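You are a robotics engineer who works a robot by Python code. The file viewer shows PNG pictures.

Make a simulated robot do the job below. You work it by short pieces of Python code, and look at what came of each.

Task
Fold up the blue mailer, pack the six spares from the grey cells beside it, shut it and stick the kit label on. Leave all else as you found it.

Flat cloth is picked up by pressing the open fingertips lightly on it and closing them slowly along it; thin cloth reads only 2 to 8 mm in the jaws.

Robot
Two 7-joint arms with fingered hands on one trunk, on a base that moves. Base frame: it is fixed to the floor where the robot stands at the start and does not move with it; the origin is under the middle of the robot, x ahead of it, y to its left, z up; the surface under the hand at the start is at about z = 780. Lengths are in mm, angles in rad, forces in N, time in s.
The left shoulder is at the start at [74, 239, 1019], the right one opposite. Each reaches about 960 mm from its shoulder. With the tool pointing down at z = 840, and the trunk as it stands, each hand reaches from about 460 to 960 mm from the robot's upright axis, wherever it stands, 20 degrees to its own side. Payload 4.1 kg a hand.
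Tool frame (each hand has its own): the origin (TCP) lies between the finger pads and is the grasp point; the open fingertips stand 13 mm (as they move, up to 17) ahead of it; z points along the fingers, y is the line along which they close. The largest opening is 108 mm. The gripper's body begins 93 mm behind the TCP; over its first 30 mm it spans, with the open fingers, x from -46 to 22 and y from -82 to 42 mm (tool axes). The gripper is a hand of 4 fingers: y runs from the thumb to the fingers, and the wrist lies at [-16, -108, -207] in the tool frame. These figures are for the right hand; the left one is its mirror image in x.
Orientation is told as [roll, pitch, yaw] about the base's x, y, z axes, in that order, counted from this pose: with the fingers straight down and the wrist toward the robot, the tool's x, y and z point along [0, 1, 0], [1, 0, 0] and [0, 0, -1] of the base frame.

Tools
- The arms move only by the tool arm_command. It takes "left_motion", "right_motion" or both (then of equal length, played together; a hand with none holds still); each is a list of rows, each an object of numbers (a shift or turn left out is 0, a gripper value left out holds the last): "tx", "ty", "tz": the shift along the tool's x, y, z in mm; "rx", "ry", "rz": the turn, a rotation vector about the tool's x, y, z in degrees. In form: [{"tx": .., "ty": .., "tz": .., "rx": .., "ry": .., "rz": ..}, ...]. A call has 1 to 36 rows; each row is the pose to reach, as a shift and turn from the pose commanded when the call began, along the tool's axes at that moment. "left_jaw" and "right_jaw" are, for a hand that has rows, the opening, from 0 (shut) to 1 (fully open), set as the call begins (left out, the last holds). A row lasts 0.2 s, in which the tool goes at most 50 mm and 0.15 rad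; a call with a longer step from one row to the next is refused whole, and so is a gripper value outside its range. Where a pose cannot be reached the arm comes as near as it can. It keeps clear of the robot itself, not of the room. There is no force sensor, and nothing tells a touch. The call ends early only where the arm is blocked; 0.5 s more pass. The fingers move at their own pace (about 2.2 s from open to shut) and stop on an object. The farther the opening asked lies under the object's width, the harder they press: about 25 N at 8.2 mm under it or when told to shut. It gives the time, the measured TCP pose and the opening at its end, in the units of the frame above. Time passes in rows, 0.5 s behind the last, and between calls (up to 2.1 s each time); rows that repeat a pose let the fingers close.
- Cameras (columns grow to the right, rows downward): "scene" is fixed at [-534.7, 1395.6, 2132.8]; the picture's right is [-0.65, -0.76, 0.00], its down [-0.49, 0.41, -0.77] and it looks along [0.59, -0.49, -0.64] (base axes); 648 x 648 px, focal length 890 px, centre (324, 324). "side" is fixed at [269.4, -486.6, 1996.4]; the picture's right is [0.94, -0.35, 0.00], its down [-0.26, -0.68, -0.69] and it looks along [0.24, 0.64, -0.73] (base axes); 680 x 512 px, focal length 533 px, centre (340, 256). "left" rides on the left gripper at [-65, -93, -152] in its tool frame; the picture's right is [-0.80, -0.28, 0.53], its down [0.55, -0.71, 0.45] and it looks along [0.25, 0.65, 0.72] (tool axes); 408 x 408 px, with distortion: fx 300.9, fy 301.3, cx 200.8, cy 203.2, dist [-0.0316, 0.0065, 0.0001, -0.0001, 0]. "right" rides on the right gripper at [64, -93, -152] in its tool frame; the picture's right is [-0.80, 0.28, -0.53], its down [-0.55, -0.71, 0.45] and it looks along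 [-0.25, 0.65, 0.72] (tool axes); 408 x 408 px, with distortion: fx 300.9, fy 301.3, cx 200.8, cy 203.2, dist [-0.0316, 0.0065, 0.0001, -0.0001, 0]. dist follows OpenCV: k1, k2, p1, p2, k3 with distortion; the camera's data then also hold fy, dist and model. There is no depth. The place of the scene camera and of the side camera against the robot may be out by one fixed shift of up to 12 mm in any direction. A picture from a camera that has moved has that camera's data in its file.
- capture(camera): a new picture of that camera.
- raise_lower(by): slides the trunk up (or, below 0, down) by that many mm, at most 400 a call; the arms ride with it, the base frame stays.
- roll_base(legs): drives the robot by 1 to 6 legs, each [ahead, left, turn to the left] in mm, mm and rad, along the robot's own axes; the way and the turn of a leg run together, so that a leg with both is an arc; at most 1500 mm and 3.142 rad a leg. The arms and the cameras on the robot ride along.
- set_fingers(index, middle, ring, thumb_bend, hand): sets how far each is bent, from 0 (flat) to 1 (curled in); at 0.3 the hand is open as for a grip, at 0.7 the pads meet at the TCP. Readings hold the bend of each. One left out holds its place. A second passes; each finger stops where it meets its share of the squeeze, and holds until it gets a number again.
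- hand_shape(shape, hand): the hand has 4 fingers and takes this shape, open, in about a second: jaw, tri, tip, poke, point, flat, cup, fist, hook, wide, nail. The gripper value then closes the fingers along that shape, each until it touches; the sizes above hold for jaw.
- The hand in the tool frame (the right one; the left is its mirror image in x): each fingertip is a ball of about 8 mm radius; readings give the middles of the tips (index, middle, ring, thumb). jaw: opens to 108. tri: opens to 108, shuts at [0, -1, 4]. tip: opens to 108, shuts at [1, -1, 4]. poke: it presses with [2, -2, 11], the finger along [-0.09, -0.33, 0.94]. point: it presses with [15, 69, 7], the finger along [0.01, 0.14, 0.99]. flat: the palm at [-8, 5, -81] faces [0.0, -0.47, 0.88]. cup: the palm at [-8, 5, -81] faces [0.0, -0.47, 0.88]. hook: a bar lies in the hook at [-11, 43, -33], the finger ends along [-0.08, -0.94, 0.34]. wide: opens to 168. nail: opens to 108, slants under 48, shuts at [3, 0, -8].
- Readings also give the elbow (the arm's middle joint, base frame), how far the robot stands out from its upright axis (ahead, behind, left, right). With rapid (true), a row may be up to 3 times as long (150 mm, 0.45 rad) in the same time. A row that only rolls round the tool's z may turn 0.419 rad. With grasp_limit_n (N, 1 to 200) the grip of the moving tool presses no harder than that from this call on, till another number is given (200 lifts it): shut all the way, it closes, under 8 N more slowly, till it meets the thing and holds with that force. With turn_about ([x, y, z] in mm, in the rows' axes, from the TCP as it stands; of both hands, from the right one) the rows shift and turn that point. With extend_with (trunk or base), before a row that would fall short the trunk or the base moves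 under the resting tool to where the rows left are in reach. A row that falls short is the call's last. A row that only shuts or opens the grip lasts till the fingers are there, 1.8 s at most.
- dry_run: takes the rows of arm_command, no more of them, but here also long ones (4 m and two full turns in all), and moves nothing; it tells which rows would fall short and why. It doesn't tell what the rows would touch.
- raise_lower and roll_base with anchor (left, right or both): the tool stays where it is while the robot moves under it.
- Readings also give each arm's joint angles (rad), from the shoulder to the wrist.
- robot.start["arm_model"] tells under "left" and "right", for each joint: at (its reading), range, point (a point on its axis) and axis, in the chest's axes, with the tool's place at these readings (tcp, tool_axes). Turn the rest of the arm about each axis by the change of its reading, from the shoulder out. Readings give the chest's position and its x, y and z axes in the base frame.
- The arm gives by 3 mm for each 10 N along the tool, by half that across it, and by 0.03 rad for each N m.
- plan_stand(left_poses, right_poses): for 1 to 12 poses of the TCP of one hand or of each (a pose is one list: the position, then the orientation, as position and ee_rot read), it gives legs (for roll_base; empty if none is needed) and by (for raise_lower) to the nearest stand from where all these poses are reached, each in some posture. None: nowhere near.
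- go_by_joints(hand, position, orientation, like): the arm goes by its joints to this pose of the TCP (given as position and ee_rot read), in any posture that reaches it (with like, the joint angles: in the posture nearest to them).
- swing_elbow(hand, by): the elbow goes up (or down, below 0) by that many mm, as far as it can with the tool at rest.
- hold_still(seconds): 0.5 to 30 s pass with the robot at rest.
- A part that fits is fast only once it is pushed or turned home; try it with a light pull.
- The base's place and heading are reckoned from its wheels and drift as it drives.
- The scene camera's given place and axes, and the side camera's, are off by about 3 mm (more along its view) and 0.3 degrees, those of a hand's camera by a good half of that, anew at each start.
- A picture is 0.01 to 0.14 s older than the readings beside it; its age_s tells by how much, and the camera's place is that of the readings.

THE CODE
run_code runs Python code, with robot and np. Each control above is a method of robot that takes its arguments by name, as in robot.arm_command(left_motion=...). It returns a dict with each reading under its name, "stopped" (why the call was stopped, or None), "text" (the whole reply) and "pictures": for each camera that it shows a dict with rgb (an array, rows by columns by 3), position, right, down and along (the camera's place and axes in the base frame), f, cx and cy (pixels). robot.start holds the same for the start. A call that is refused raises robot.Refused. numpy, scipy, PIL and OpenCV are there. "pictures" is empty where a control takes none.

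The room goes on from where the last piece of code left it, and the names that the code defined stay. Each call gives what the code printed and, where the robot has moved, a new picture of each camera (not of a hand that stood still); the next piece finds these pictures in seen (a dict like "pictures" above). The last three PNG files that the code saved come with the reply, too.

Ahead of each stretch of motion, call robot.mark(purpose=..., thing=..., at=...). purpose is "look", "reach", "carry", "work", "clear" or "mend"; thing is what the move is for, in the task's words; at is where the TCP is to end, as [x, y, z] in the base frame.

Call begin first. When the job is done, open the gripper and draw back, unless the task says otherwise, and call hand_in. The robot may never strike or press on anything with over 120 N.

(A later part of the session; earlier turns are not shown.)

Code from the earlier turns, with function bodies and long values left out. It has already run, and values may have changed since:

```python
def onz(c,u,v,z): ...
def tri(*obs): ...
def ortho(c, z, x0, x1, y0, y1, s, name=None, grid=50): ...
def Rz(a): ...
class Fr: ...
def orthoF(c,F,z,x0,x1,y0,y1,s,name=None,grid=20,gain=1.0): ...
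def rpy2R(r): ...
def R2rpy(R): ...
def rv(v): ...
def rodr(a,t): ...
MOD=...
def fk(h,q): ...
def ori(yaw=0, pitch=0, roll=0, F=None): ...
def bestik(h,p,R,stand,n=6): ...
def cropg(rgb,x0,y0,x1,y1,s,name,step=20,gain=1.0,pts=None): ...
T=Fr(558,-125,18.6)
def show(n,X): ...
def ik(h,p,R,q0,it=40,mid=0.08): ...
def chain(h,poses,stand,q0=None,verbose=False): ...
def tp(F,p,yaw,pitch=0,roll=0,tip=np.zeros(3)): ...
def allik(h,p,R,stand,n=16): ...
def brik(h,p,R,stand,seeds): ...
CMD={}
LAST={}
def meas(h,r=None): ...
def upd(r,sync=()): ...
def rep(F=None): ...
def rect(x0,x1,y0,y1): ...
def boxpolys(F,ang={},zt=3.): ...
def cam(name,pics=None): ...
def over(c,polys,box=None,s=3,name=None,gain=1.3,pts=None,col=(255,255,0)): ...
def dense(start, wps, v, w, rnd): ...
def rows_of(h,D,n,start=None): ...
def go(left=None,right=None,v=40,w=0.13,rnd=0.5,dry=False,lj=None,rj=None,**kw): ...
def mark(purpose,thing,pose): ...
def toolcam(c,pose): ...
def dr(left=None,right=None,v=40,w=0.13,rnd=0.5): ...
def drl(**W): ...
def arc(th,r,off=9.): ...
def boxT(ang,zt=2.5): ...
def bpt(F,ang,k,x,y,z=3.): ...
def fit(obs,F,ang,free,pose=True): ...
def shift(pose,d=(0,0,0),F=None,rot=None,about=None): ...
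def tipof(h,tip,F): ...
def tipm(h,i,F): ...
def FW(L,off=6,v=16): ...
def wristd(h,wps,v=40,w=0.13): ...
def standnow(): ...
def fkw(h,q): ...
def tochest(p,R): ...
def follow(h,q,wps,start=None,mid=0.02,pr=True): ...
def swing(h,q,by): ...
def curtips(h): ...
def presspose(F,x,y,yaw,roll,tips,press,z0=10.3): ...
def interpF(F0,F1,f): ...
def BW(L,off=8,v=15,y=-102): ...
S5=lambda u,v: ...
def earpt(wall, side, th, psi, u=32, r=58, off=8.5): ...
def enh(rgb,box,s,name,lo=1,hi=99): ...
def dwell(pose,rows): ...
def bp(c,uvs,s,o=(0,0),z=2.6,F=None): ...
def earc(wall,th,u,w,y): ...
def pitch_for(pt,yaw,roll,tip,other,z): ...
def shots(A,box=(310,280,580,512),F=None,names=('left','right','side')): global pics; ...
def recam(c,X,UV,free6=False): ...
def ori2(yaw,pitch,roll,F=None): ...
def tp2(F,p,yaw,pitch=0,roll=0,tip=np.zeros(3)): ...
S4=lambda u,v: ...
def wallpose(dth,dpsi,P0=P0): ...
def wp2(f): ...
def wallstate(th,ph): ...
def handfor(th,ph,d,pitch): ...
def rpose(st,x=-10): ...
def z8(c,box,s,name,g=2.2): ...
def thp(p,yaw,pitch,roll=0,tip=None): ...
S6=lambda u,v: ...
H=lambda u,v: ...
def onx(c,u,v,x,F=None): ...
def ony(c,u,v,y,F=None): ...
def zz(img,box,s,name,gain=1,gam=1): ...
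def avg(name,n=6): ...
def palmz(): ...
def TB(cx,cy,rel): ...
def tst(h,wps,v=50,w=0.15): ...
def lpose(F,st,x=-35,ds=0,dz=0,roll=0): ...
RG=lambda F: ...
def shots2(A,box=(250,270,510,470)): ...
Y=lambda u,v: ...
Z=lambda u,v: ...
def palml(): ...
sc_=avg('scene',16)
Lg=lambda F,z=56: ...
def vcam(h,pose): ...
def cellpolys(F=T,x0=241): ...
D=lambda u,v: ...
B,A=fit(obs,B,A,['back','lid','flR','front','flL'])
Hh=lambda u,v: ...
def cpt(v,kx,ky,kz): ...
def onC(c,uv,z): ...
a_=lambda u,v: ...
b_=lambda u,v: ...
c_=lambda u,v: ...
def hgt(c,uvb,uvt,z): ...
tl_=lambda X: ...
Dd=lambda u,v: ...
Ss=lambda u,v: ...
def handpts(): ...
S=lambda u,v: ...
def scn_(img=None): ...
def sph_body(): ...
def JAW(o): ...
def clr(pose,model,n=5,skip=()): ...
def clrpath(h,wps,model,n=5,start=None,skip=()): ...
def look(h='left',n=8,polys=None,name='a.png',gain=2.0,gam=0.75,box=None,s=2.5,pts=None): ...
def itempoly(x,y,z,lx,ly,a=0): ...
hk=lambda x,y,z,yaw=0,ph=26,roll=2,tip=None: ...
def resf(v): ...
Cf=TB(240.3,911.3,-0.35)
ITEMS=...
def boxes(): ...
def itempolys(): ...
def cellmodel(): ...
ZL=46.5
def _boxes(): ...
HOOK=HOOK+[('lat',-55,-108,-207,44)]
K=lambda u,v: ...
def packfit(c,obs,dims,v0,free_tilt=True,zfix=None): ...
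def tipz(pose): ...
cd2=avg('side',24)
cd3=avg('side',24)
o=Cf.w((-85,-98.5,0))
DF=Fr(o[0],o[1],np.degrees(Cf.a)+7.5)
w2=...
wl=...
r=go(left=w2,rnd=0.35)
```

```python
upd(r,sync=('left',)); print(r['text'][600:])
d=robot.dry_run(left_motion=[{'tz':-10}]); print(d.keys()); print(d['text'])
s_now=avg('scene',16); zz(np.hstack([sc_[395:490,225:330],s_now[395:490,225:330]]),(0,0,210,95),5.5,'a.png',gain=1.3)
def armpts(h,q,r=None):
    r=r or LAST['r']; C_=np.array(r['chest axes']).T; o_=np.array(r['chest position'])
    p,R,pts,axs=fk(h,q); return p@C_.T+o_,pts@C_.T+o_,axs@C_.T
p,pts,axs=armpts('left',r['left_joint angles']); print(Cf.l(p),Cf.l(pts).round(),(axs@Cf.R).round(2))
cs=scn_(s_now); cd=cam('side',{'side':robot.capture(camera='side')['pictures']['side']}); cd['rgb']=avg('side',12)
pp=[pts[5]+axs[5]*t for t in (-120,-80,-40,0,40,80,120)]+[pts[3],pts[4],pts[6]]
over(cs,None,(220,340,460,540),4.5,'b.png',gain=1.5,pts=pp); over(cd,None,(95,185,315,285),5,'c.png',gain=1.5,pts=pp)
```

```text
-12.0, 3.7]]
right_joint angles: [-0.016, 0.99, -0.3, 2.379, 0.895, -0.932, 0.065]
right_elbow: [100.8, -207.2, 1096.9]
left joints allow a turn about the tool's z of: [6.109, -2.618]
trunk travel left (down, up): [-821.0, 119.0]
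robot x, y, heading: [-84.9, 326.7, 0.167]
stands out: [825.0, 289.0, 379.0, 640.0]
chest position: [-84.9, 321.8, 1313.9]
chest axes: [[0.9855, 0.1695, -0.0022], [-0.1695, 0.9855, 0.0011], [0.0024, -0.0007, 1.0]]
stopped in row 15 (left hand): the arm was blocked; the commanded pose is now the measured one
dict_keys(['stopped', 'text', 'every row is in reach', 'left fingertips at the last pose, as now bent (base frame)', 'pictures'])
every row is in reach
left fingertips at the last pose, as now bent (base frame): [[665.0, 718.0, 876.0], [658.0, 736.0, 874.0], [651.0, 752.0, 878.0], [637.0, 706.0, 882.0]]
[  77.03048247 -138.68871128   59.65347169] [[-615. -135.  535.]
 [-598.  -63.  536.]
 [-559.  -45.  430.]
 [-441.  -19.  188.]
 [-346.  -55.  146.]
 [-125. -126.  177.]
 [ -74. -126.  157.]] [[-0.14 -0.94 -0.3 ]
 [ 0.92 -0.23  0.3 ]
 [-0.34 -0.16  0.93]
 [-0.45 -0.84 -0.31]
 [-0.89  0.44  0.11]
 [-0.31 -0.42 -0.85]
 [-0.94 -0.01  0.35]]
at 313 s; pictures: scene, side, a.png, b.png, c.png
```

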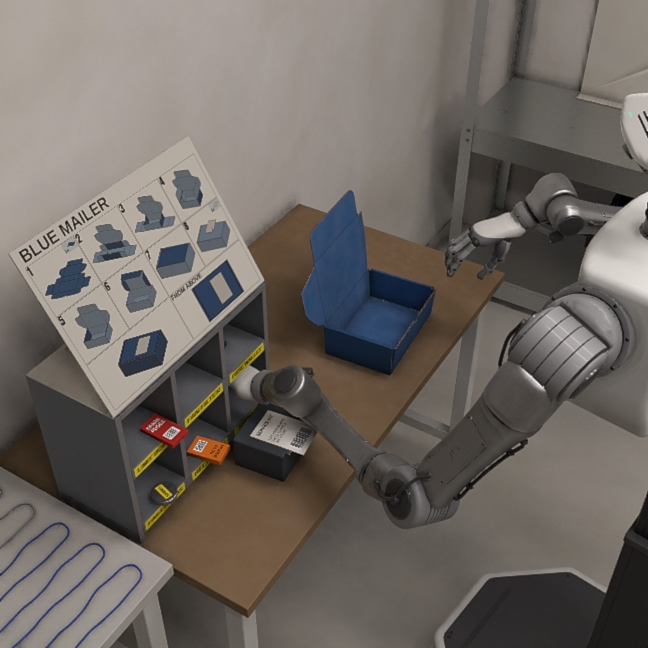

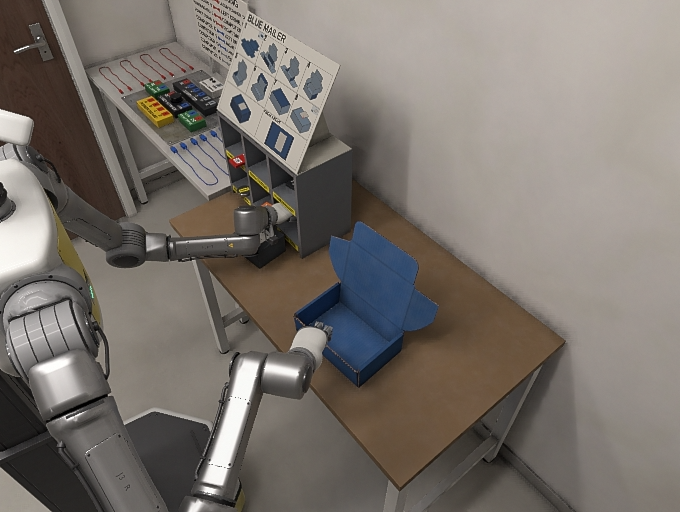

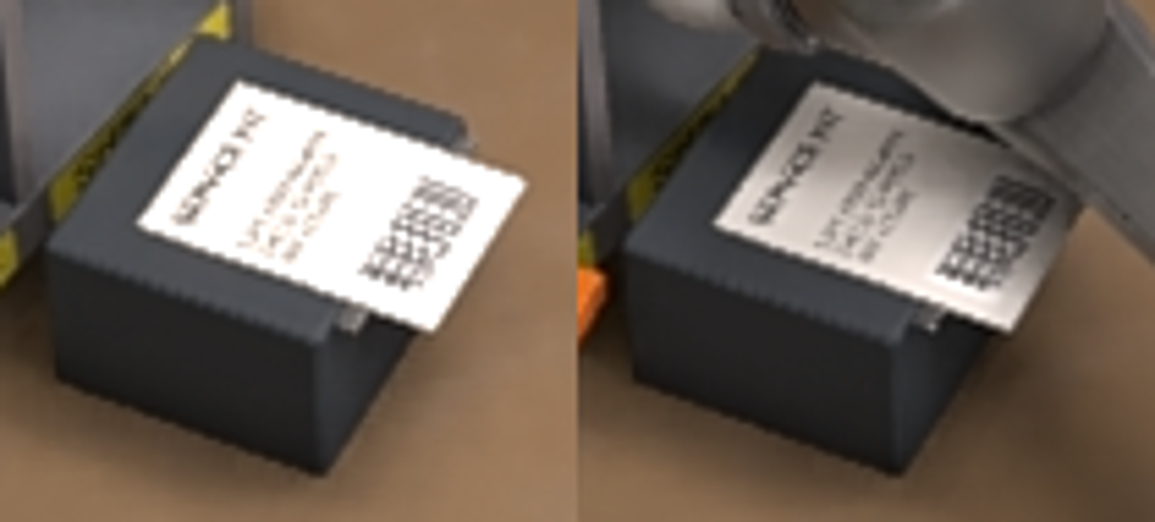

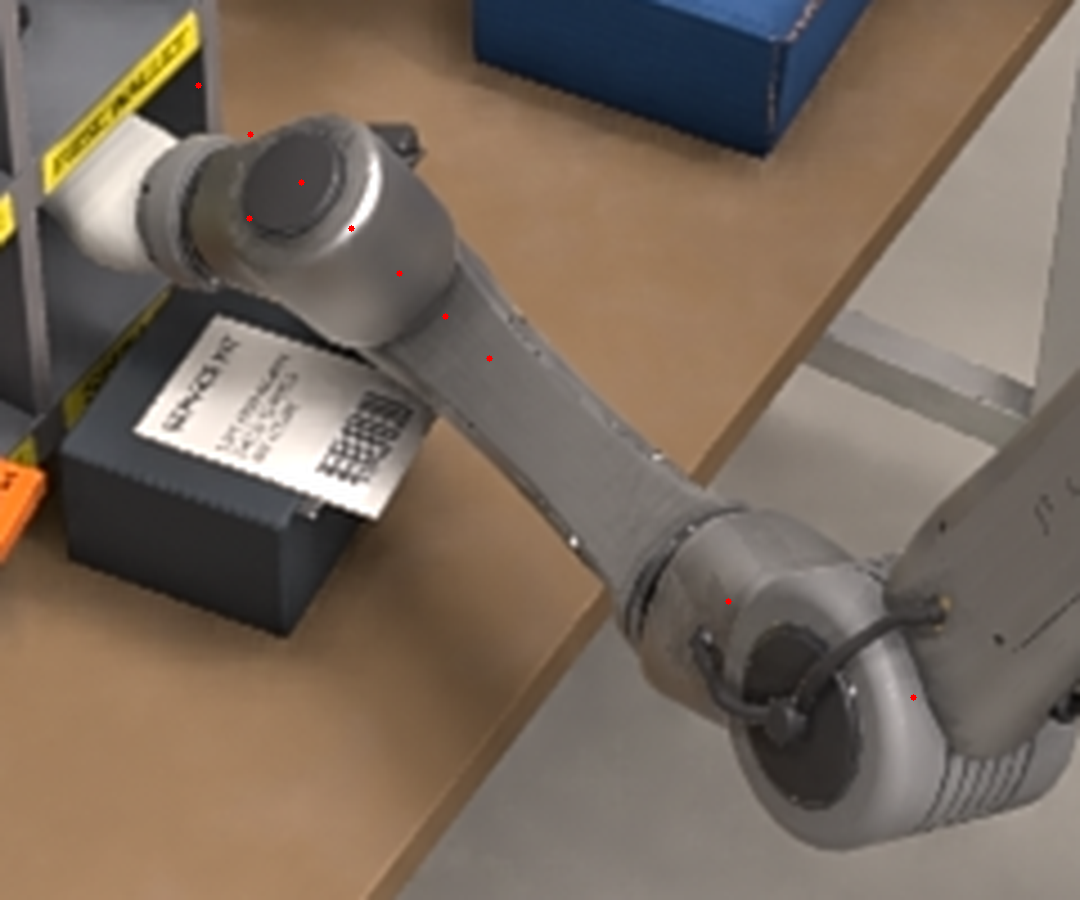

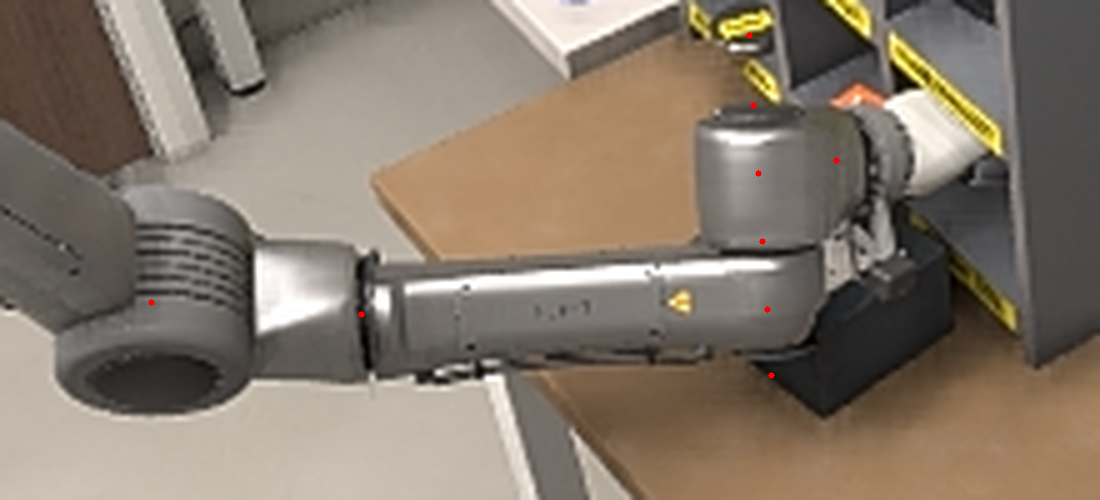

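```python
def chest(dT=(0,0,0),r=None):
    r=r or LAST['r']; return np.array(r['chest axes']).T,np.array(r['chest position'])+T.R@np.array(dT,float)
def armsph(h,q,ch):
    C_,o_=ch; p,R,pts,axs=fk(h,q); pts=pts@C_.T+o_; axs=axs@C_.T
    a6=axs[5]*SG[h]; e=pts[5]+73*a6; out=[('elbow',pts[3],62)]
    out+=[('fore',pts[3]+(e-pts[3])*f,40 if f<0.35 else 36) for f in np.linspace(0.2,1,9)]
    u=np.cross(a6,axs[4]); u/=np.linalg.norm(u); v=np.cross(a6,u)
    out+=[('fend',pts[5]+94*a6+24*(np.cos(t)*u+np.sin(t)*v),10) for t in np.arange(6)*np.pi/3]
    out+=[('wcap',pts[5]-25*a6+24*(np.cos(t)*u+np.sin(t)*v),14) for t in np.arange(6)*np.pi/3]
    return out,a6,pts
SG={'left':1,'right':1}
def clrsph(sp,n=4,skip=()):
    C_=np.array([s[1] for s in sp]); rr=np.array([s[2] for s in sp]); out=[]
    for k,(F_,lo,hi) in boxes().items():
        if k in skip: continue
        L=F_.l(C_); dd=np.maximum(np.maximum(np.array(lo)-L,L-np.array(hi)),0); ins=np.minimum(L-np.array(lo),np.array(hi)-L).min(1)
        d=np.where(ins>0,-ins,np.linalg.norm(dd,axis=1))-rr; i=d.argmin(); out.append((round(float(d[i]),1),k,sp[i][0]))
    return sorted(out)[:n]
def simarm(h,wps,q=None,start=None,ch=None,mid=0.0,n=3,show=True):
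    ch=ch or chest(); q=np.array(q if q is not None else LAST['r'][h+'_joint angles']); start=start or CMD[h]
    D=dense(start,wps,40,0.13,0.4); _,ps=rows_of(h,D,max(3,int(D[2]*1.5)),start); best={}; emax=0
    for p,R in ps:
        q,ep,er,mg=ik(h,ch[0].T@(p-ch[1]),ch[0].T@R,q,it=8,mid=mid); emax=max(emax,ep)
        sp,a6,pts=armsph(h,q,ch)
        for d,k,nm in clrsph(sp,30):
            if k not in best or d<best[k][0]: best[k]=(d,k,nm)
    if show: print('q',q.round(2).tolist(),'a6',(a6@Cf.R).round(2).tolist(),'elbow',Cf.l(pts[3]).round().tolist(),'err',round(emax,1),sorted(best.values())[:n])
    return q
HOOK=[s for s in HOOK if s[0]!='lat']
qb=[0.061,0.349,-0.049,1.597,0.229,-0.543,0.117]
simarm('left',w2[:7]+[CMD['left']],q=qb,start=hk(54,8,60,-9,26,1))
q0=np.array(r['left_joint angles']); print(q0,clrsph(armsph('left',q0,chest())[0]))
for dy in (-100,-150,-200):
    q=q0.copy()
    for f in np.linspace(0.1,1,10):
        ch=chest((0,dy*f,0)); q,*_=ik('left',ch[0].T@(CMD['left'][0]-ch[1]),ch[0].T@CMD['left'][1],q,it=8,mid=0)
    print(dy); q=simarm('left',w2[-3:],q=q,ch=ch); q=simarm('left',wl+[hk(48,-143,55.5,-3,15,2)],q=q,ch=ch,start=w2[-1][:2])
```

```text
q [0.35, -0.12, 0.16, 1.24, -0.54, -0.38, 0.39] a6 [-0.13, -0.91, -0.38] elbow [-456.0, -135.0, 186.0] err 0.0 [(37.7, 'disp', 'fore'), (39.7, 'label', 'fore'), (81.2, 'f1', 'wcap')]
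[ 0.319  0.223 -0.323  1.227 -0.71  -0.52   1.112] [(-5.4, 'label', 'fend'), (2.5, 'disp', 'fend'), (74.6, 'table', 'fend'), (78.4, 'f1', 'wcap')]
-100
q [0.37, 0.32, -0.2, 0.97, -0.7, -0.25, 1.14] a6 [-0.33, -0.39, -0.86] elbow [-414.0, -87.0, 207.0] err 0.0 [(-29.3, 'disp', 'fend'), (-29.2, 'label', 'fore'), (41.9, 'f1', 'wcap')]
q [0.2, 0.65, -0.57, 1.63, -0.07, -0.82, 0.96] a6 [-0.53, -0.52, -0.66] elbow [-468.0, 36.0, 234.0] err 0.0 [(-29.1, 'disp', 'fend'), (-27.4, 'label', 'fore'), (42.1, 'f1', 'wcap')]
-150
q [0.36, 0.39, -0.19, 0.96, -0.61, -0.19, 1.1] a6 [-0.33, -0.43, -0.84] elbow [-415.0, -110.0, 214.0] err 0.0 [(-27.8, 'disp', 'fend'), (-25.0, 'label', 'fore'), (42.7, 'f1', 'wcap')]
q [0.19, 0.79, -0.61, 1.62, -0.02, -0.72, 1.04] a6 [-0.56, -0.45, -0.7] elbow [-470.0, 27.0, 265.0] err 0.0 [(-27.6, 'disp', 'fend'), (-24.8, 'label', 'fore'), (42.9, 'f1', 'wcap')]
-200
q [0.36, 0.45, -0.18, 0.91, -0.53, -0.12, 1.06] a6 [-0.32, -0.46, -0.83] elbow [-413.0, -137.0, 223.0] err 0.0 [(-26.0, 'disp', 'fend'), (-22.4, 'label', 'fore'), (41.9, 'f1', 'wcap')]
q [0.19, 0.91, -0.66, 1.58, 0.0, -0.6, 1.13] a6 [-0.58, -0.37, -0.73] elbow [-471.0, 10.0, 297.0] err 0.0 [(-25.8, 'disp', 'fend'), (-22.5, 'label', 'fore'), (42.1, 'f1', 'wcap')]
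at 313 s; pictures: none, as the robot has not moved
```

```python
def eoff(h,q):
    p,R,pts,axs=fk(h,q); d=pts[5]-pts[1]; n=np.cross([0,0,1.],d); n/=np.linalg.norm(n)
    return float((pts[3]-pts[1])@n)*(1 if h=='left' else -1)
def ik2(h,p,R,q,off,it=6):
    q,ep,er,mg=ik(h,p,R,q,it=6,mid=0)
    for k in range(it):
        pp,RR,pts,axs=fk(h,q); J=np.vstack([np.cross(axs,pp-pts).T/300,axs.T]); nv=np.linalg.svd(J)[2][-1]
        e=off-eoff(h,q); g=(eoff(h,q+1e-3*nv)-eoff(h,q))/1e-3
        if abs(e)<1 or abs(g)<1e-3: break
        q,ep,er,mg=ik(h,p,R,q+nv*np.clip(e/g,-0.15,0.15),it=5,mid=0)
    return q,ep,er,mg
def simarm(h,wps,q=None,start=None,ch=None,off=55,n=3,show=True):
    ch=ch or chest(); q=np.array(q if q is not None else LAST['r'][h+'_joint angles']); start=start or CMD[h]
    D=dense(start,wps,40,0.13,0.4); _,ps=rows_of(h,D,max(3,int(D[2]*1.5)),start); best={}; emax=0
    for p,R in ps:
        q,ep,er,mg=ik2(h,ch[0].T@(p-ch[1]),ch[0].T@R,q,off); emax=max(emax,ep)
        sp,a6,pts=armsph(h,q,ch)
        for d,k,nm in clrsph(sp,30):
            if k not in best or d<best[k][0]: best[k]=(d,k,nm)
    if show: print('  q',q.round(2).tolist(),'a6',(a6@Cf.R).round(2).tolist(),'elbow',Cf.l(pts[3]).round().tolist(),'err',round(emax,1),sorted(best.values())[:n])
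    return q
for qq in [[-0.262,0.358,0.173,2.318,0.3,-0.908,0.147],[0.106,0.581,0.11,1.745,0.635,-0.623,-0.04],[0.098,0.496,0.138,1.843,0.361,-0.871,0.127],[0.302,0.377,0.108,1.148,0.346,-0.305,-0.04],[0.042,0.333,0.155,1.562,0.274,-0.565,0.019],[0.38,0.229,0.033,1.117,0.159,-0.298,0.126],qb,q0]: print(round(eoff('left',np.array(qq))),end=' ')
print()
for dy in (-130,-180,-230):
  for off in (65,30):
    q=q0.copy()
    for f in np.linspace(0.1,1,10):
        ch=chest((0,dy*f,0)); q,*_=ik2('left',ch[0].T@(CMD['left'][0]-ch[1]),ch[0].T@CMD['left'][1],q,off)
    print(dy,off); q=simarm('left',w2[-3:],q=q,ch=ch,off=off); q=simarm('left',wl+[hk(48,-143,55.5,-3,15,2)],q=q,ch=ch,start=w2[-1][:2],off=off)
```

```text
150 131 117 46 80 22 94 65 
-130 65
  q [0.36, 0.36, -0.19, 0.97, -0.64, -0.22, 1.11] a6 [-0.33, -0.42, -0.85] elbow [-415.0, -101.0, 211.0] err 0.0 [(-34.1, 'label', 'fore'), (-30.1, 'disp', 'fore'), (42.5, 'f1', 'wcap')]
  q [0.13, 0.26, -0.05, 1.64, 0.04, -0.87, 0.25] a6 [-0.2, -0.95, -0.23] elbow [-506.0, -110.0, 172.0] err 0.0 [(-28.1, 'disp', 'fend'), (-24.4, 'label', 'fore'), (42.8, 'f1', 'wcap')]
-130 30
  q [0.37, 0.24, -0.02, 1.02, -0.36, -0.24, 0.62] a6 [-0.21, -0.79, -0.57] elbow [-418.0, -137.0, 201.0] err 0.0 [(-6.7, 'disp', 'fore'), (3.5, 'label', 'fore'), (43.9, 'f1', 'wcap')]
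  q [0.15, 0.16, 0.07, 1.64, 0.04, -0.89, 0.1] a6 [-0.11, -0.99, -0.11] elbow [-505.0, -146.0, 166.0] err 0.0 [(-0.8, 'disp', 'fore'), (9.2, 'label', 'fore'), (44.1, 'f1', 'wcap')]
-180 65
  q [0.36, 0.4, -0.15, 0.95, -0.46, -0.16, 0.94] a6 [-0.3, -0.56, -0.77] elbow [-415.0, -132.0, 216.0] err 0.0 [(-26.7, 'disp', 'fore'), (-25.5, 'label', 'fore'), (42.4, 'f1', 'wcap')]
  q [0.12, 0.28, 0.06, 1.63, 0.16, -0.86, 0.11] a6 [-0.12, -0.99, -0.12] elbow [-506.0, -148.0, 175.0] err 0.0 [(-20.3, 'disp', 'fore'), (-13.7, 'label', 'fore'), (42.6, 'f1', 'wcap')]
-180 30
  q [0.37, 0.29, 0.04, 1.04, -0.04, -0.24, 0.3] a6 [-0.11, -0.95, -0.31] elbow [-416.0, -169.0, 205.0] err 0.0 [(19.2, 'disp', 'fore'), (28.1, 'label', 'fore'), (45.8, 'f1', 'wcap')]
  q [0.15, 0.18, 0.18, 1.63, 0.16, -0.9, -0.04] a6 [-0.03, -1.0, -0.0] elbow [-501.0, -183.0, 169.0] err 0.0 [(21.8, 'disp', 'fore'), (30.6, 'label', 'fore'), (46.0, 'f1', 'wcap')]
-230 65
  q [0.36, 0.46, -0.14, 0.93, -0.19, -0.12, 0.71] a6 [-0.24, -0.74, -0.63] elbow [-412.0, -162.0, 226.0] err 0.0 [(-18.4, 'disp', 'fore'), (-9.6, 'label', 'fore'), (42.5, 'f1', 'wcap')]
  q [0.13, 0.32, 0.16, 1.59, 0.28, -0.86, -0.02] a6 [-0.04, -1.0, -0.02] elbow [-503.0, -183.0, 180.0] err 0.0 [(-6.6, 'disp', 'fore'), (3.3, 'label', 'fore'), (42.7, 'f1', 'wcap')]
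-230 30
  q [0.37, 0.34, 0.12, 1.05, 0.3, -0.27, -0.04] a6 [0.01, -1.0, 0.0] elbow [-411.0, -199.0, 213.0] err 0.0 [(28.9, 'label', 'wcap'), (32.9, 'disp', 'wcap'), (49.1, 'f1', 'fore')]
  q [0.17, 0.22, 0.28, 1.6, 0.28, -0.91, -0.17] a6 [0.05, -0.99, 0.1] elbow [-494.0, -218.0, 174.0] err 0.0 [(30.2, 'label', 'wcap'), (34.2, 'disp', 'wcap'), (49.2, 'f1', 'fore')]
at 313 s; pictures: none, as the robot has not moved
```

```python
Pn=hk(120,-132,71,0,25,2); print(clr(Pn,HOOK,5))
for dz in (0,-60):
  for off in (75,40):
    print('dz',dz,'off',off); q=simarm('left',[Pn],off=65); worst=(99,)
    if dz:
        for f in np.linspace(0.2,1,5):
            ch=chest((0,0,dz*f)); q,*_=ik2('left',ch[0].T@(Pn[0]-ch[1]),ch[0].T@Pn[1],q,off); worst=min(worst,clrsph(armsph('left',q,ch)[0])[0])
    for f in np.linspace(0.1,1,10):
        ch=chest((0,-260*f,dz)); q,*_=ik2('left',ch[0].T@(Pn[0]-ch[1]),ch[0].T@Pn[1],q,off); worst=min(worst,clrsph(armsph('left',q,ch)[0])[0])
    print('  roll',worst); q=simarm('left',w2[-3:],q=q,ch=ch,off=off-15,start=Pn); q=simarm('left',wl+[hk(48,-143,55.5,-3,15,2)],q=q,ch=ch,start=w2[-1][:2],off=off)
    sh=ch[0]@MOD['left']['pt'][1]+ch[1]
    print('  wrist dist',[int(np.linalg.norm(P[0]+P[1]@np.array([16,-108,-207.])-sh)) for P in [w2[-1],hk(170,-26,205,0,33,0),tp2(Cf,(0,126,52),15,48,0),tp2(Cf,(-8,0,52),-18,48,0),tp2(Cf,(-8,103,196),15,65,0),tp2(Cf,(0,-178,52),22,48,0),tp2(B,(0,0,30),-50,25,0)]])
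```

```text
[(5.7, 'light', 'mid'), (7.4, 'f1', 'palm'), (10.6, 'wMR', 'palm'), (16.2, 'f0', 'mid'), (33.8, 'disp', 'tball')]
dz 0 off 75
  q [0.32, 0.23, -0.33, 1.31, -0.45, -0.66, 0.88] a6 [-0.36, -0.62, -0.7] elbow [-442.0, -16.0, 188.0] err 0.0 [(-6.7, 'label', 'fend'), (1.0, 'disp', 'fend'), (73.3, 'table', 'fend')]
  roll (23.2, 'label', 'fend')
  q [0.36, 0.48, -0.1, 0.95, 0.16, -0.14, 0.35] a6 [-0.12, -0.93, -0.35] elbow [-409.0, -184.0, 231.0] err 0.0 [(17.7, 'disp', 'fore'), (26.9, 'label', 'fore'), (44.6, 'f1', 'wcap')]
  q [0.12, 0.37, 0.18, 1.57, 0.36, -0.84, -0.06] a6 [-0.02, -1.0, 0.01] elbow [-502.0, -193.0, 187.0] err 0.0 [(-23.3, 'disp', 'fend'), (-18.5, 'label', 'fore'), (41.2, 'f1', 'wcap')]
  wrist dist [673, 647, 697, 701, 630, 577, 542]
dz 0 off 40
  q [0.32, 0.23, -0.33, 1.31, -0.45, -0.66, 0.88] a6 [-0.36, -0.62, -0.7] elbow [-442.0, -16.0, 188.0] err 0.0 [(-6.7, 'label', 'fend'), (1.0, 'disp', 'fend'), (73.3, 'table', 'fend')]
  roll (36.1, 'disp', 'fend')
  q [0.39, 0.36, 0.2, 1.03, 0.51, -0.3, -0.29] a6 [0.1, -0.97, 0.23] elbow [-405.0, -220.0, 219.0] err 0.0 [(23.3, 'label', 'wcap'), (27.3, 'disp', 'wcap'), (40.8, 'f1', 'fore')]
  q [0.16, 0.27, 0.3, 1.57, 0.35, -0.9, -0.2] a6 [0.07, -0.99, 0.13] elbow [-492.0, -227.0, 179.0] err 0.0 [(29.0, 'label', 'wcap'), (33.0, 'disp', 'wcap'), (47.1, 'f1', 'fore')]
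  wrist dist [673, 647, 697, 701, 630, 577, 542]
dz -60 off 75
  q [0.32, 0.23, -0.33, 1.31, -0.45, -0.66, 0.88] a6 [-0.36, -0.62, -0.7] elbow [-442.0, -16.0, 188.0] err 0.0 [(-6.7, 'label', 'fend'), (1.0, 'disp', 'fend'), (73.3, 'table', 'fend')]
  roll (21.8, 'label', 'fend')
  q [0.34, 0.45, 0.08, 1.21, 0.32, -0.4, 0.07] a6 [-0.02, -0.99, -0.1] elbow [-419.0, -189.0, 163.0] err 0.0 [(31.8, 'label', 'wcap'), (35.8, 'disp', 'wcap'), (49.3, 'f1', 'wcap')]
  q [0.14, 0.38, 0.22, 1.71, 0.36, -1.01, -0.04] a6 [-0.03, -1.0, -0.0] elbow [-493.0, -189.0, 131.0] err 0.0 [(27.1, 'disp', 'fore'), (33.8, 'label', 'fore'), (47.7, 'f1', 'wcap')]
  wrist dist [640, 626, 663, 666, 599, 534, 503]
dz -60 off 40
  q [0.32, 0.23, -0.33, 1.31, -0.45, -0.66, 0.88] a6 [-0.36, -0.62, -0.7] elbow [-442.0, -16.0, 188.0] err 0.0 [(-6.7, 'label', 'fend'), (1.0, 'disp', 'fend'), (73.3, 'table', 'fend')]
  roll (33.3, 'disp', 'fend')
  q [0.37, 0.34, 0.26, 1.23, 0.4, -0.49, -0.21] a6 [0.08, -0.98, 0.16] elbow [-411.0, -223.0, 154.0] err 0.0 [(25.3, 'label', 'wcap'), (29.3, 'disp', 'wcap'), (42.9, 'f1', 'fore')]
  q [0.19, 0.29, 0.33, 1.7, 0.34, -1.06, -0.17] a6 [0.05, -0.99, 0.1] elbow [-482.0, -223.0, 123.0] err 0.0 [(28.7, 'label', 'wcap'), (32.7, 'disp', 'wcap'), (46.8, 'f1', 'fore')]
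  wrist dist [640, 626, 663, 666, 599, 534, 503]
at 313 s; pictures: none, as the robot has not moved
```

```python
mark('mend','spare: belt pack; bring the forearm clear of the dispenser',Pn)
r=go(left=[(*Pn,12)],rnd=0.3,w=0.06)
print(clrsph(armsph('left',np.array(r['left_joint angles']),chest())[0]))
r=upd(robot.raise_lower(by=-70,anchor='left'),sync=('right',)); print(r['stopped']); rep(Cf)
print(clrsph(armsph('left',np.array(r['left_joint angles']),chest())[0]))
if not r['stopped'] and clrsph(armsph('left',np.array(r['left_joint angles']),chest())[0])[0][0]>5:
    x,y,hd=r['robot x, y, heading']; d=T.w((-470,376,0))[:2]-np.array([x,y]); leg=[float(d@[np.cos(hd),np.sin(hd)]),float(d@[-np.sin(hd),np.cos(hd)]),0.]; print(leg)
    r=upd(robot.roll_base(legs=[leg],anchor='left'),sync=('right',)); print(r['stopped']); rep(Cf)
    print(clrsph(armsph('left',np.array(r['left_joint angles']),chest())[0]),eoff('left',np.array(r['left_joint angles'])))
c=look(polys={**cellmodel(),**itempolys()},gain=2.5)
```

```text
[(15.6, 'label', 'fend'), (25.7, 'disp', 'fend'), (79.6, 'f1', 'wcap'), (87.7, 'wMR', 'wcap')]
None
t 316.1 stopped None base [-85.2, 326.6, 0.167] chest z 1242.6
left tcp [  62.8 -132.3   47.3] err [ 1.1  0.1 -0.7] [-0.1 -0.2 -0.1] gap 16.3 bend [0.29, 0.3, 0.3, 0.76] 
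   tips [[122.1, -142.4, 71.4], [120.3, -122.6, 69.6], [119.1, -105.9, 74.3], [92.6, -144.6, 82.0]] 
   q [0.346, 0.349, -0.421, 1.538, -0.311, -0.876, 0.862]
right tcp [-268.  -617.   122.1] err [0. 0. 0.] [0. 0. 0.] gap 54.9 bend [0.34, 0.36, 0.33, 0.42] 
   tips [[-226.8, -577.4, 130.0], [-220.0, -591.7, 128.9], [-206.2, -605.4, 134.0], [-276.9, -623.3, 116.0]] 
   q [-0.012, 0.99, -0.3, 2.377, 0.897, -0.932, 0.065]
[(25.6, 'label', 'fend'), (27.0, 'disp', 'fend'), (79.7, 'f1', 'wcap'), (88.2, 'wMR', 'wcap')]
[35.98749239716449, -254.67503848457358, 0.0]
None
t 321.8 stopped None base [-7.5, 71.4, 0.173] chest z 1244.2
left tcp [  60.9 -135.    45.5] err [-0.8 -2.6 -2.5] [-0.2 -0.3  0.1] gap 16.3 bend [0.29, 0.3, 0.3, 0.76] 
   tips [[120.3, -144.9, 69.7], [118.4, -125.2, 67.9], [117.2, -108.4, 72.5], [90.8, -147.2, 80.2]] 
   q [0.209, 0.771, -0.288, 1.47, 0.141, -0.531, 0.726]
right tcp [-268.8 -878.9  121.7] err [0. 0. 0.] [0. 0. 0.] gap 54.9 bend [0.34, 0.36, 0.33, 0.42] 
   tips [[-227.8, -839.2, 129.7], [-220.9, -853.5, 128.6], [-207.1, -867.2, 133.7], [-277.7, -885.2, 115.6]] 
   q [-0.014, 0.99, -0.302, 2.377, 0.895, -0.932, 0.065]
[(37.1, 'label', 'fend'), (37.3, 'disp', 'fend'), (82.8, 'f1', 'wcap'), (90.0, 'wMR', 'wcap')] 167.17139422255428
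at 322 s; pictures: scene, right, left, side, a.png
```

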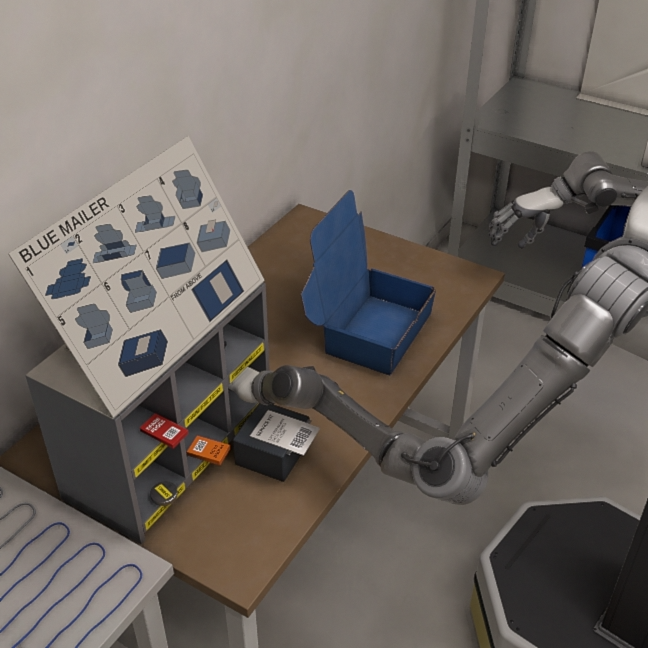

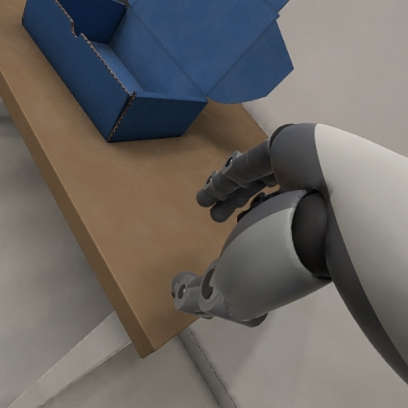

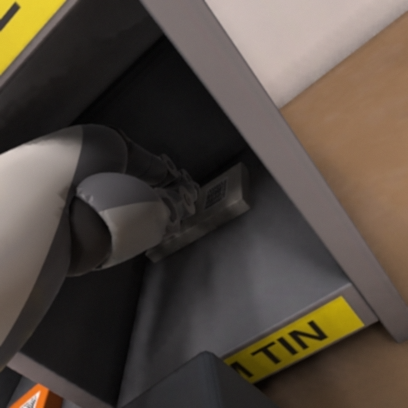

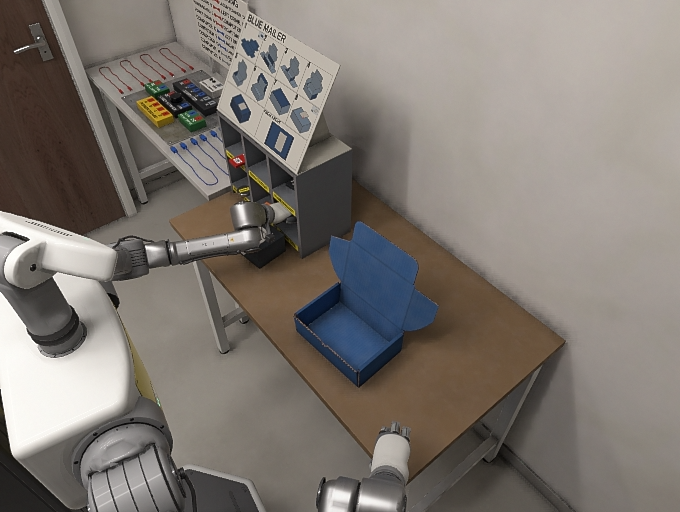

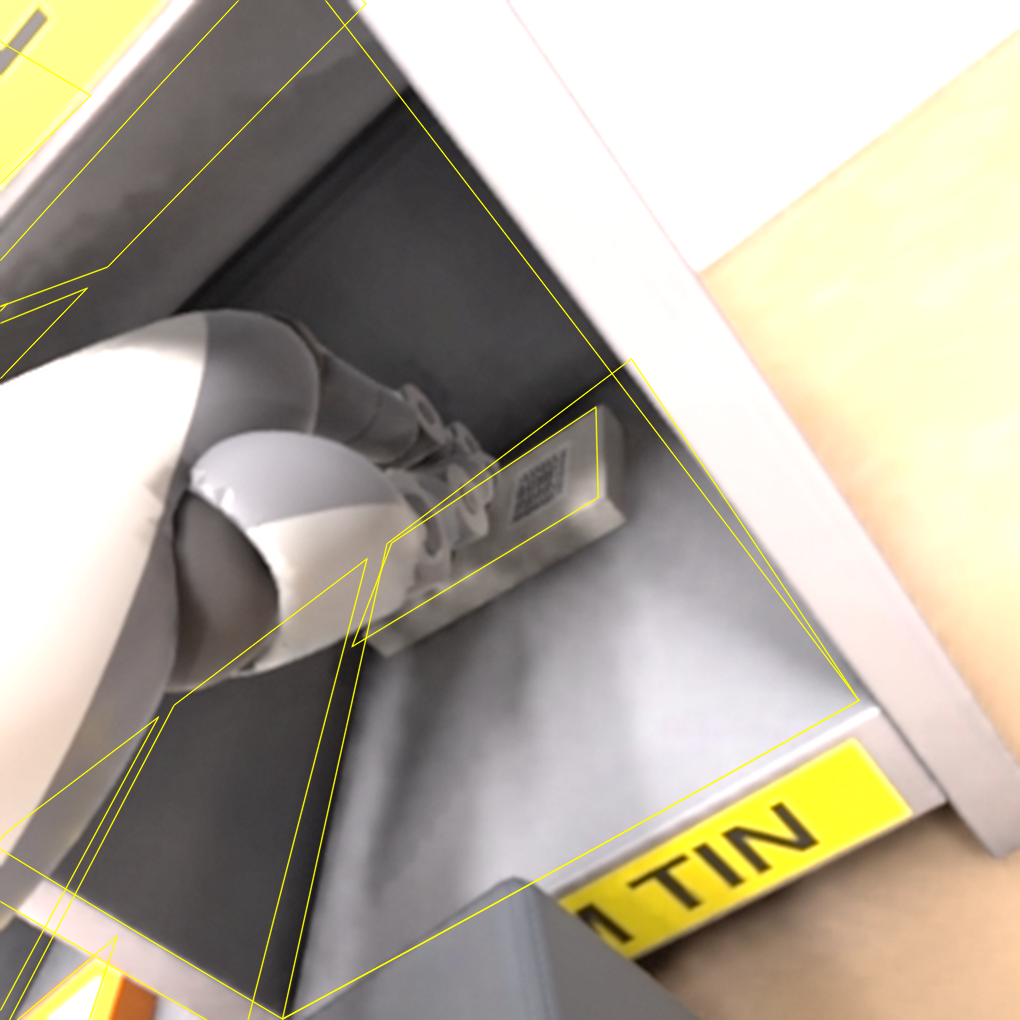

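```python
upd(r,sync=('left',)); c10=c
print(onC(c10,Hh(872,705),ZL),[onC(c10,Hh(*p),ZL-0.5) for p in [(627,519),(386,657)]],[onC(c10,Hh(*p),ZL+10) for p in [(604,498),(603,405)]],'disp corner',onC(c10,Hh(520,878),73))
X,e=tri((c10,*Hh(520,878)),(cam('side',{'side':robot.capture(camera='side')['pictures']['side']}),220+64.0,170+64.5)); print(Cf.l(X),e)
w3=[(*hk(160,-132,68.5,0,33,2),18),(*hk(169,-132,65,0,32.5,2),8),(*hk(169,-132,57,0,31,2),6)]
q0=np.array(LAST['r']['left_joint angles'])
for off in (165,120,80,40):
    q=q0.copy()
    for o_ in np.linspace(167,off,6): q,*_=ik2('left',chest()[0].T@(CMD['left'][0]-chest()[1]),chest()[0].T@CMD['left'][1],q,o_)
    print(off,Cf.l(armsph('left',q,chest())[2][3]).round()); simarm('left',w3,q=q,off=off*0.85)
```

```text
[  -2.1 -200.2   46.5] [array([  89.6, -175. ,   46. ]), array([104.8, -86. ,  46. ])] [array([  86.5, -174.4,   56.5]), array([ 141.8, -184.1,   56.5])] disp corner [ -22.6 -153.1   73. ]
[ -22.60655142 -152.70745572   73.84532879] [array([-2.5, -0.8]), array([0. , 0.3])]
165 [-462.  -85.  200.]
  q [0.36, 0.78, -0.48, 1.08, -0.32, -0.21, 1.28] a6 [-0.36, -0.25, -0.9] elbow [-415.0, -101.0, 215.0] err 0.0 [(-31.7, 'label', 'fore'), (-30.7, 'disp', 'fend'), (40.2, 'f1', 'wcap')]
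120 [-464. -136.  161.]
  q [0.33, 0.6, -0.18, 1.18, 0.14, -0.33, 0.52] a6 [-0.19, -0.85, -0.49] elbow [-423.0, -144.0, 177.0] err 0.0 [(8.5, 'disp', 'fore'), (16.7, 'label', 'fore'), (44.3, 'f1', 'wcap')]
80 [-458. -178.  141.]
  q [0.34, 0.48, 0.04, 1.22, 0.3, -0.42, 0.13] a6 [-0.05, -0.99, -0.15] elbow [-420.0, -181.0, 159.0] err 0.0 [(34.5, 'disp', 'fore'), (36.2, 'label', 'wcap'), (48.0, 'f1', 'wcap')]
40 [-448. -216.  131.]
  q [0.37, 0.38, 0.22, 1.24, 0.38, -0.5, -0.14] a6 [0.05, -0.99, 0.09] elbow [-413.0, -214.0, 149.0] err 0.0 [(30.0, 'label', 'wcap'), (34.0, 'disp', 'wcap'), (44.3, 'f1', 'fore')]
at 322 s; pictures: none, as the robot has not moved
```

```python
o=Cf.w((-84.5,-100,0)); DF=Fr(o[0],o[1],np.degrees(Cf.a)+7.5); ITEMS['light']=(123.5,-135,ZL,56,90.5,10.5,-10)
def armnow(h='left'):
    q=np.array(LAST['r'][h+'_joint angles']); sp,a6,pts=armsph(h,q,chest()); out=clrsph(sp,3); print('arm',out,'off',round(eoff(h,q)),'a6',(a6@Cf.R).round(2)); return out[0][0]
r=upd(robot.swing_elbow(hand='left',by=-65)); print(r['stopped']); armnow()
w3=[(*hk(160,-134,68.5,0,33,2),18),(*hk(169,-134,65,0,32.5,2),8),(*hk(169,-134,57,0,31,2),6)]
mark('reach','spare: belt pack, bottom-right cell',w3[-1])
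r=go(left=w3[:1],rnd=0.3); rep(Cf)
if not r['stopped'] and armnow()>20:
    r=go(left=w3[1:],rnd=0.3); rep(Cf); armnow()
c=look(polys={**cellmodel(),**itempolys()},gain=2.5)
```

```text
None
arm [(73.9, 'label', 'fore'), (77.0, 'disp', 'fore'), (87.5, 'f1', 'wcap')] off 74 a6 [-0.03 -0.99 -0.1 ]
t 324.2 stopped None base [-7.5, 71.5, 0.173] chest z 1242.7
left tcp [ 106.7 -132.8   39.3] err [1.3 1.3 1.7] [0.1 0.3 0.2] gap 16.3 bend [0.29, 0.3, 0.3, 0.76] 
   tips [[162.4, -143.1, 70.9], [160.8, -123.3, 68.9], [159.1, -106.6, 73.5], [131.8, -145.3, 77.5]] 
   q [0.316, 0.417, 0.14, 1.314, 0.311, -0.468, 0.017]
right tcp [-268.5 -878.8  121.5] err [ 0.3  0.1 -0.2] [0. 0. 0.] gap 54.9 bend [0.34, 0.36, 0.33, 0.42] 
   tips [[-227.4, -839.1, 129.5], [-220.6, -853.4, 128.4], [-206.7, -867.1, 133.5], [-277.4, -885.1, 115.4]] 
   q [-0.014, 0.99, -0.302, 2.377, 0.895, -0.932, 0.065]
arm [(41.0, 'label', 'wcap'), (45.0, 'disp', 'wcap'), (61.5, 'f1', 'fore')] off 56 a6 [-0.   -1.   -0.06]
t 325.2 stopped None base [-7.5, 71.5, 0.173] chest z 1242.7
left tcp [ 114.3 -134.3   29.4] err [ 0.9 -0.1  1.4] [ 0.1 -0.2  0.2] gap 16.3 bend [0.29, 0.3, 0.3, 0.76] 
   tips [[170.8, -144.5, 59.5], [169.2, -124.7, 57.6], [167.6, -108.0, 62.2], [140.4, -146.8, 67.0]] 
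   q [0.344, 0.421, 0.129, 1.26, 0.319, -0.469, 0.014]
right tcp [-268.3 -878.8  121.4] err [ 0.5  0.  -0.3] [0. 0. 0.] gap 54.9 bend [0.34, 0.36, 0.33, 0.42] 
   tips [[-227.2, -839.2, 129.4], [-220.4, -853.4, 128.3], [-206.5, -867.1, 133.4], [-277.2, -885.2, 115.3]] 
   q [-0.014, 0.99, -0.302, 2.377, 0.895, -0.932, 0.065]
arm [(36.2, 'label', 'wcap'), (40.2, 'disp', 'wcap'), (51.8, 'f1', 'fore')] off 52 a6 [-0.   -1.   -0.05]
at 325 s; pictures: scene, left, side, a.png
```

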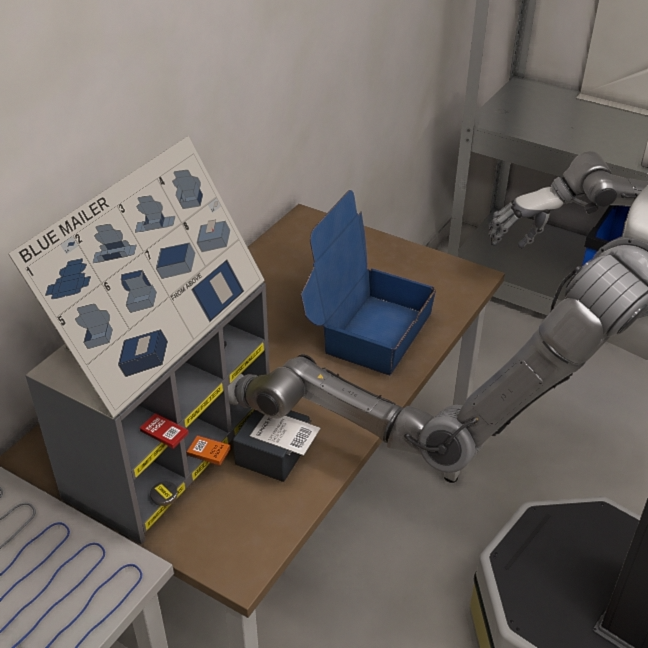

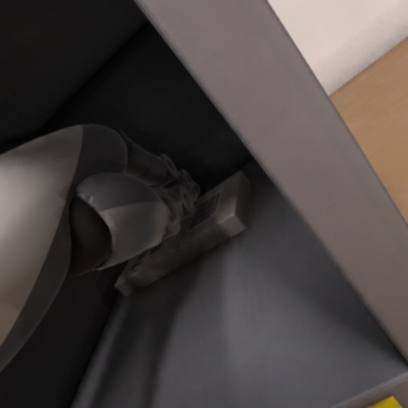

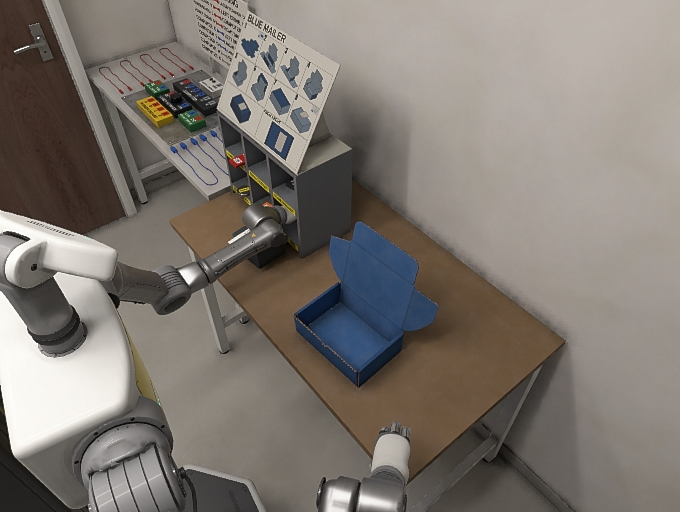

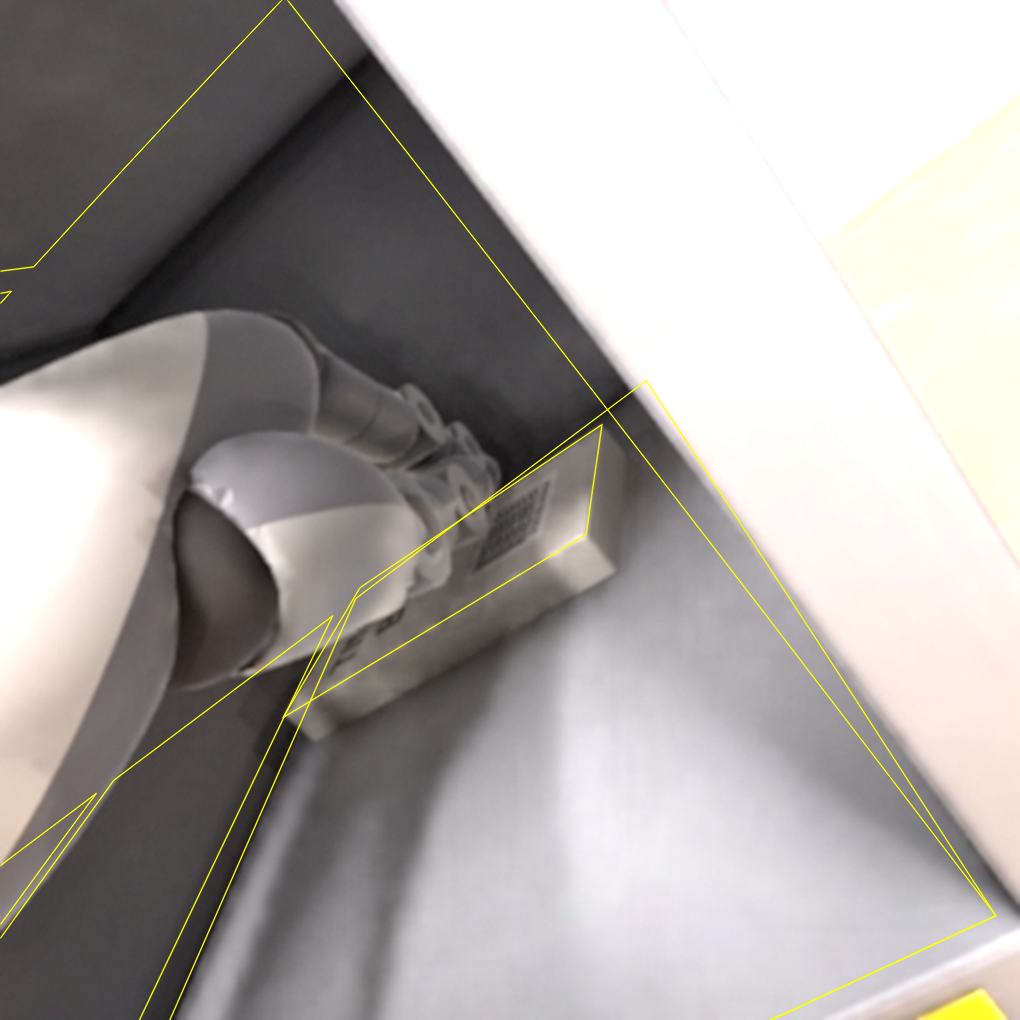

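```python
wl=[(*hk(160,-134,55.5,0,30,2),8),(*hk(140,-135,55,-1,27,2),14),(*hk(100,-139,55,-3,22,2),18),(*hk(60,-143,55,-4,17,2),14)]
print(clrpath('left',wl,HOOK,5,skip=('light',))); simarm('left',wl,off=80)
mark('work','spare: draw the belt pack to the shelf edge',wl[-1])
r=go(left=wl,rnd=0.35); rep(Cf); armnow()
ITEMS['light']=(22,-145,ZL,56,90.5,10.5,-8)
c=look(polys={**cellmodel(),**itempolys()},gain=2.0)
cd=cam('side',{'side':robot.capture(camera='side')['pictures']['side']}); cd['rgb']=avg('side',12)
over(cd,None,(220,170,320,275),10,'b.png',gain=1.8)
```

```text
[(0.2, 'f0', 'mid'), (6.1, 'f1', 'ring'), (8.3, 'disp', 'thm'), (10.4, 'back', 'idx'), (11.4, 'wMR', 'palm')]
  q [0.16, 0.41, 0.21, 1.68, 0.39, -0.96, -0.04] a6 [-0.04, -1.0, 0.0] elbow [-488.0, -181.0, 126.0] err 0.0 [(27.0, 'disp', 'fore'), (32.0, 'label', 'fore'), (47.0, 'f1', 'wcap')]
t 327.5 stopped None base [-7.5, 71.5, 0.173] chest z 1243.9
left tcp [  -1.3 -138.4   42.2] err [-0.4  1.   1.9] [ 0.1 -0.  -0.2] gap 16.3 bend [0.29, 0.3, 0.3, 0.76] 
   tips [[60.0, -152.9, 57.6], [59.3, -133.0, 56.2], [60.0, -116.3, 61.0], [32.3, -153.3, 72.2]] 
   q [0.129, 0.51, 0.106, 1.693, 0.405, -0.913, 0.08]
right tcp [-268.6 -878.7  121.4] err [ 0.3  0.1 -0.3] [0. 0. 0.] gap 54.9 bend [0.34, 0.36, 0.33, 0.42] 
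   tips [[-227.5, -839.1, 129.4], [-220.7, -853.3, 128.3], [-206.8, -867.1, 133.4], [-277.5, -885.1, 115.3]] 
   q [-0.012, 0.99, -0.302, 2.377, 0.897, -0.932, 0.065]
arm [(94.3, 'label', 'fore'), (101.7, 'disp', 'fore'), (124.6, 'f1', 'wcap')] off 113 a6 [-0.12 -0.99 -0.1 ]
at 328 s; pictures: scene, left, side, a.png, b.png
```

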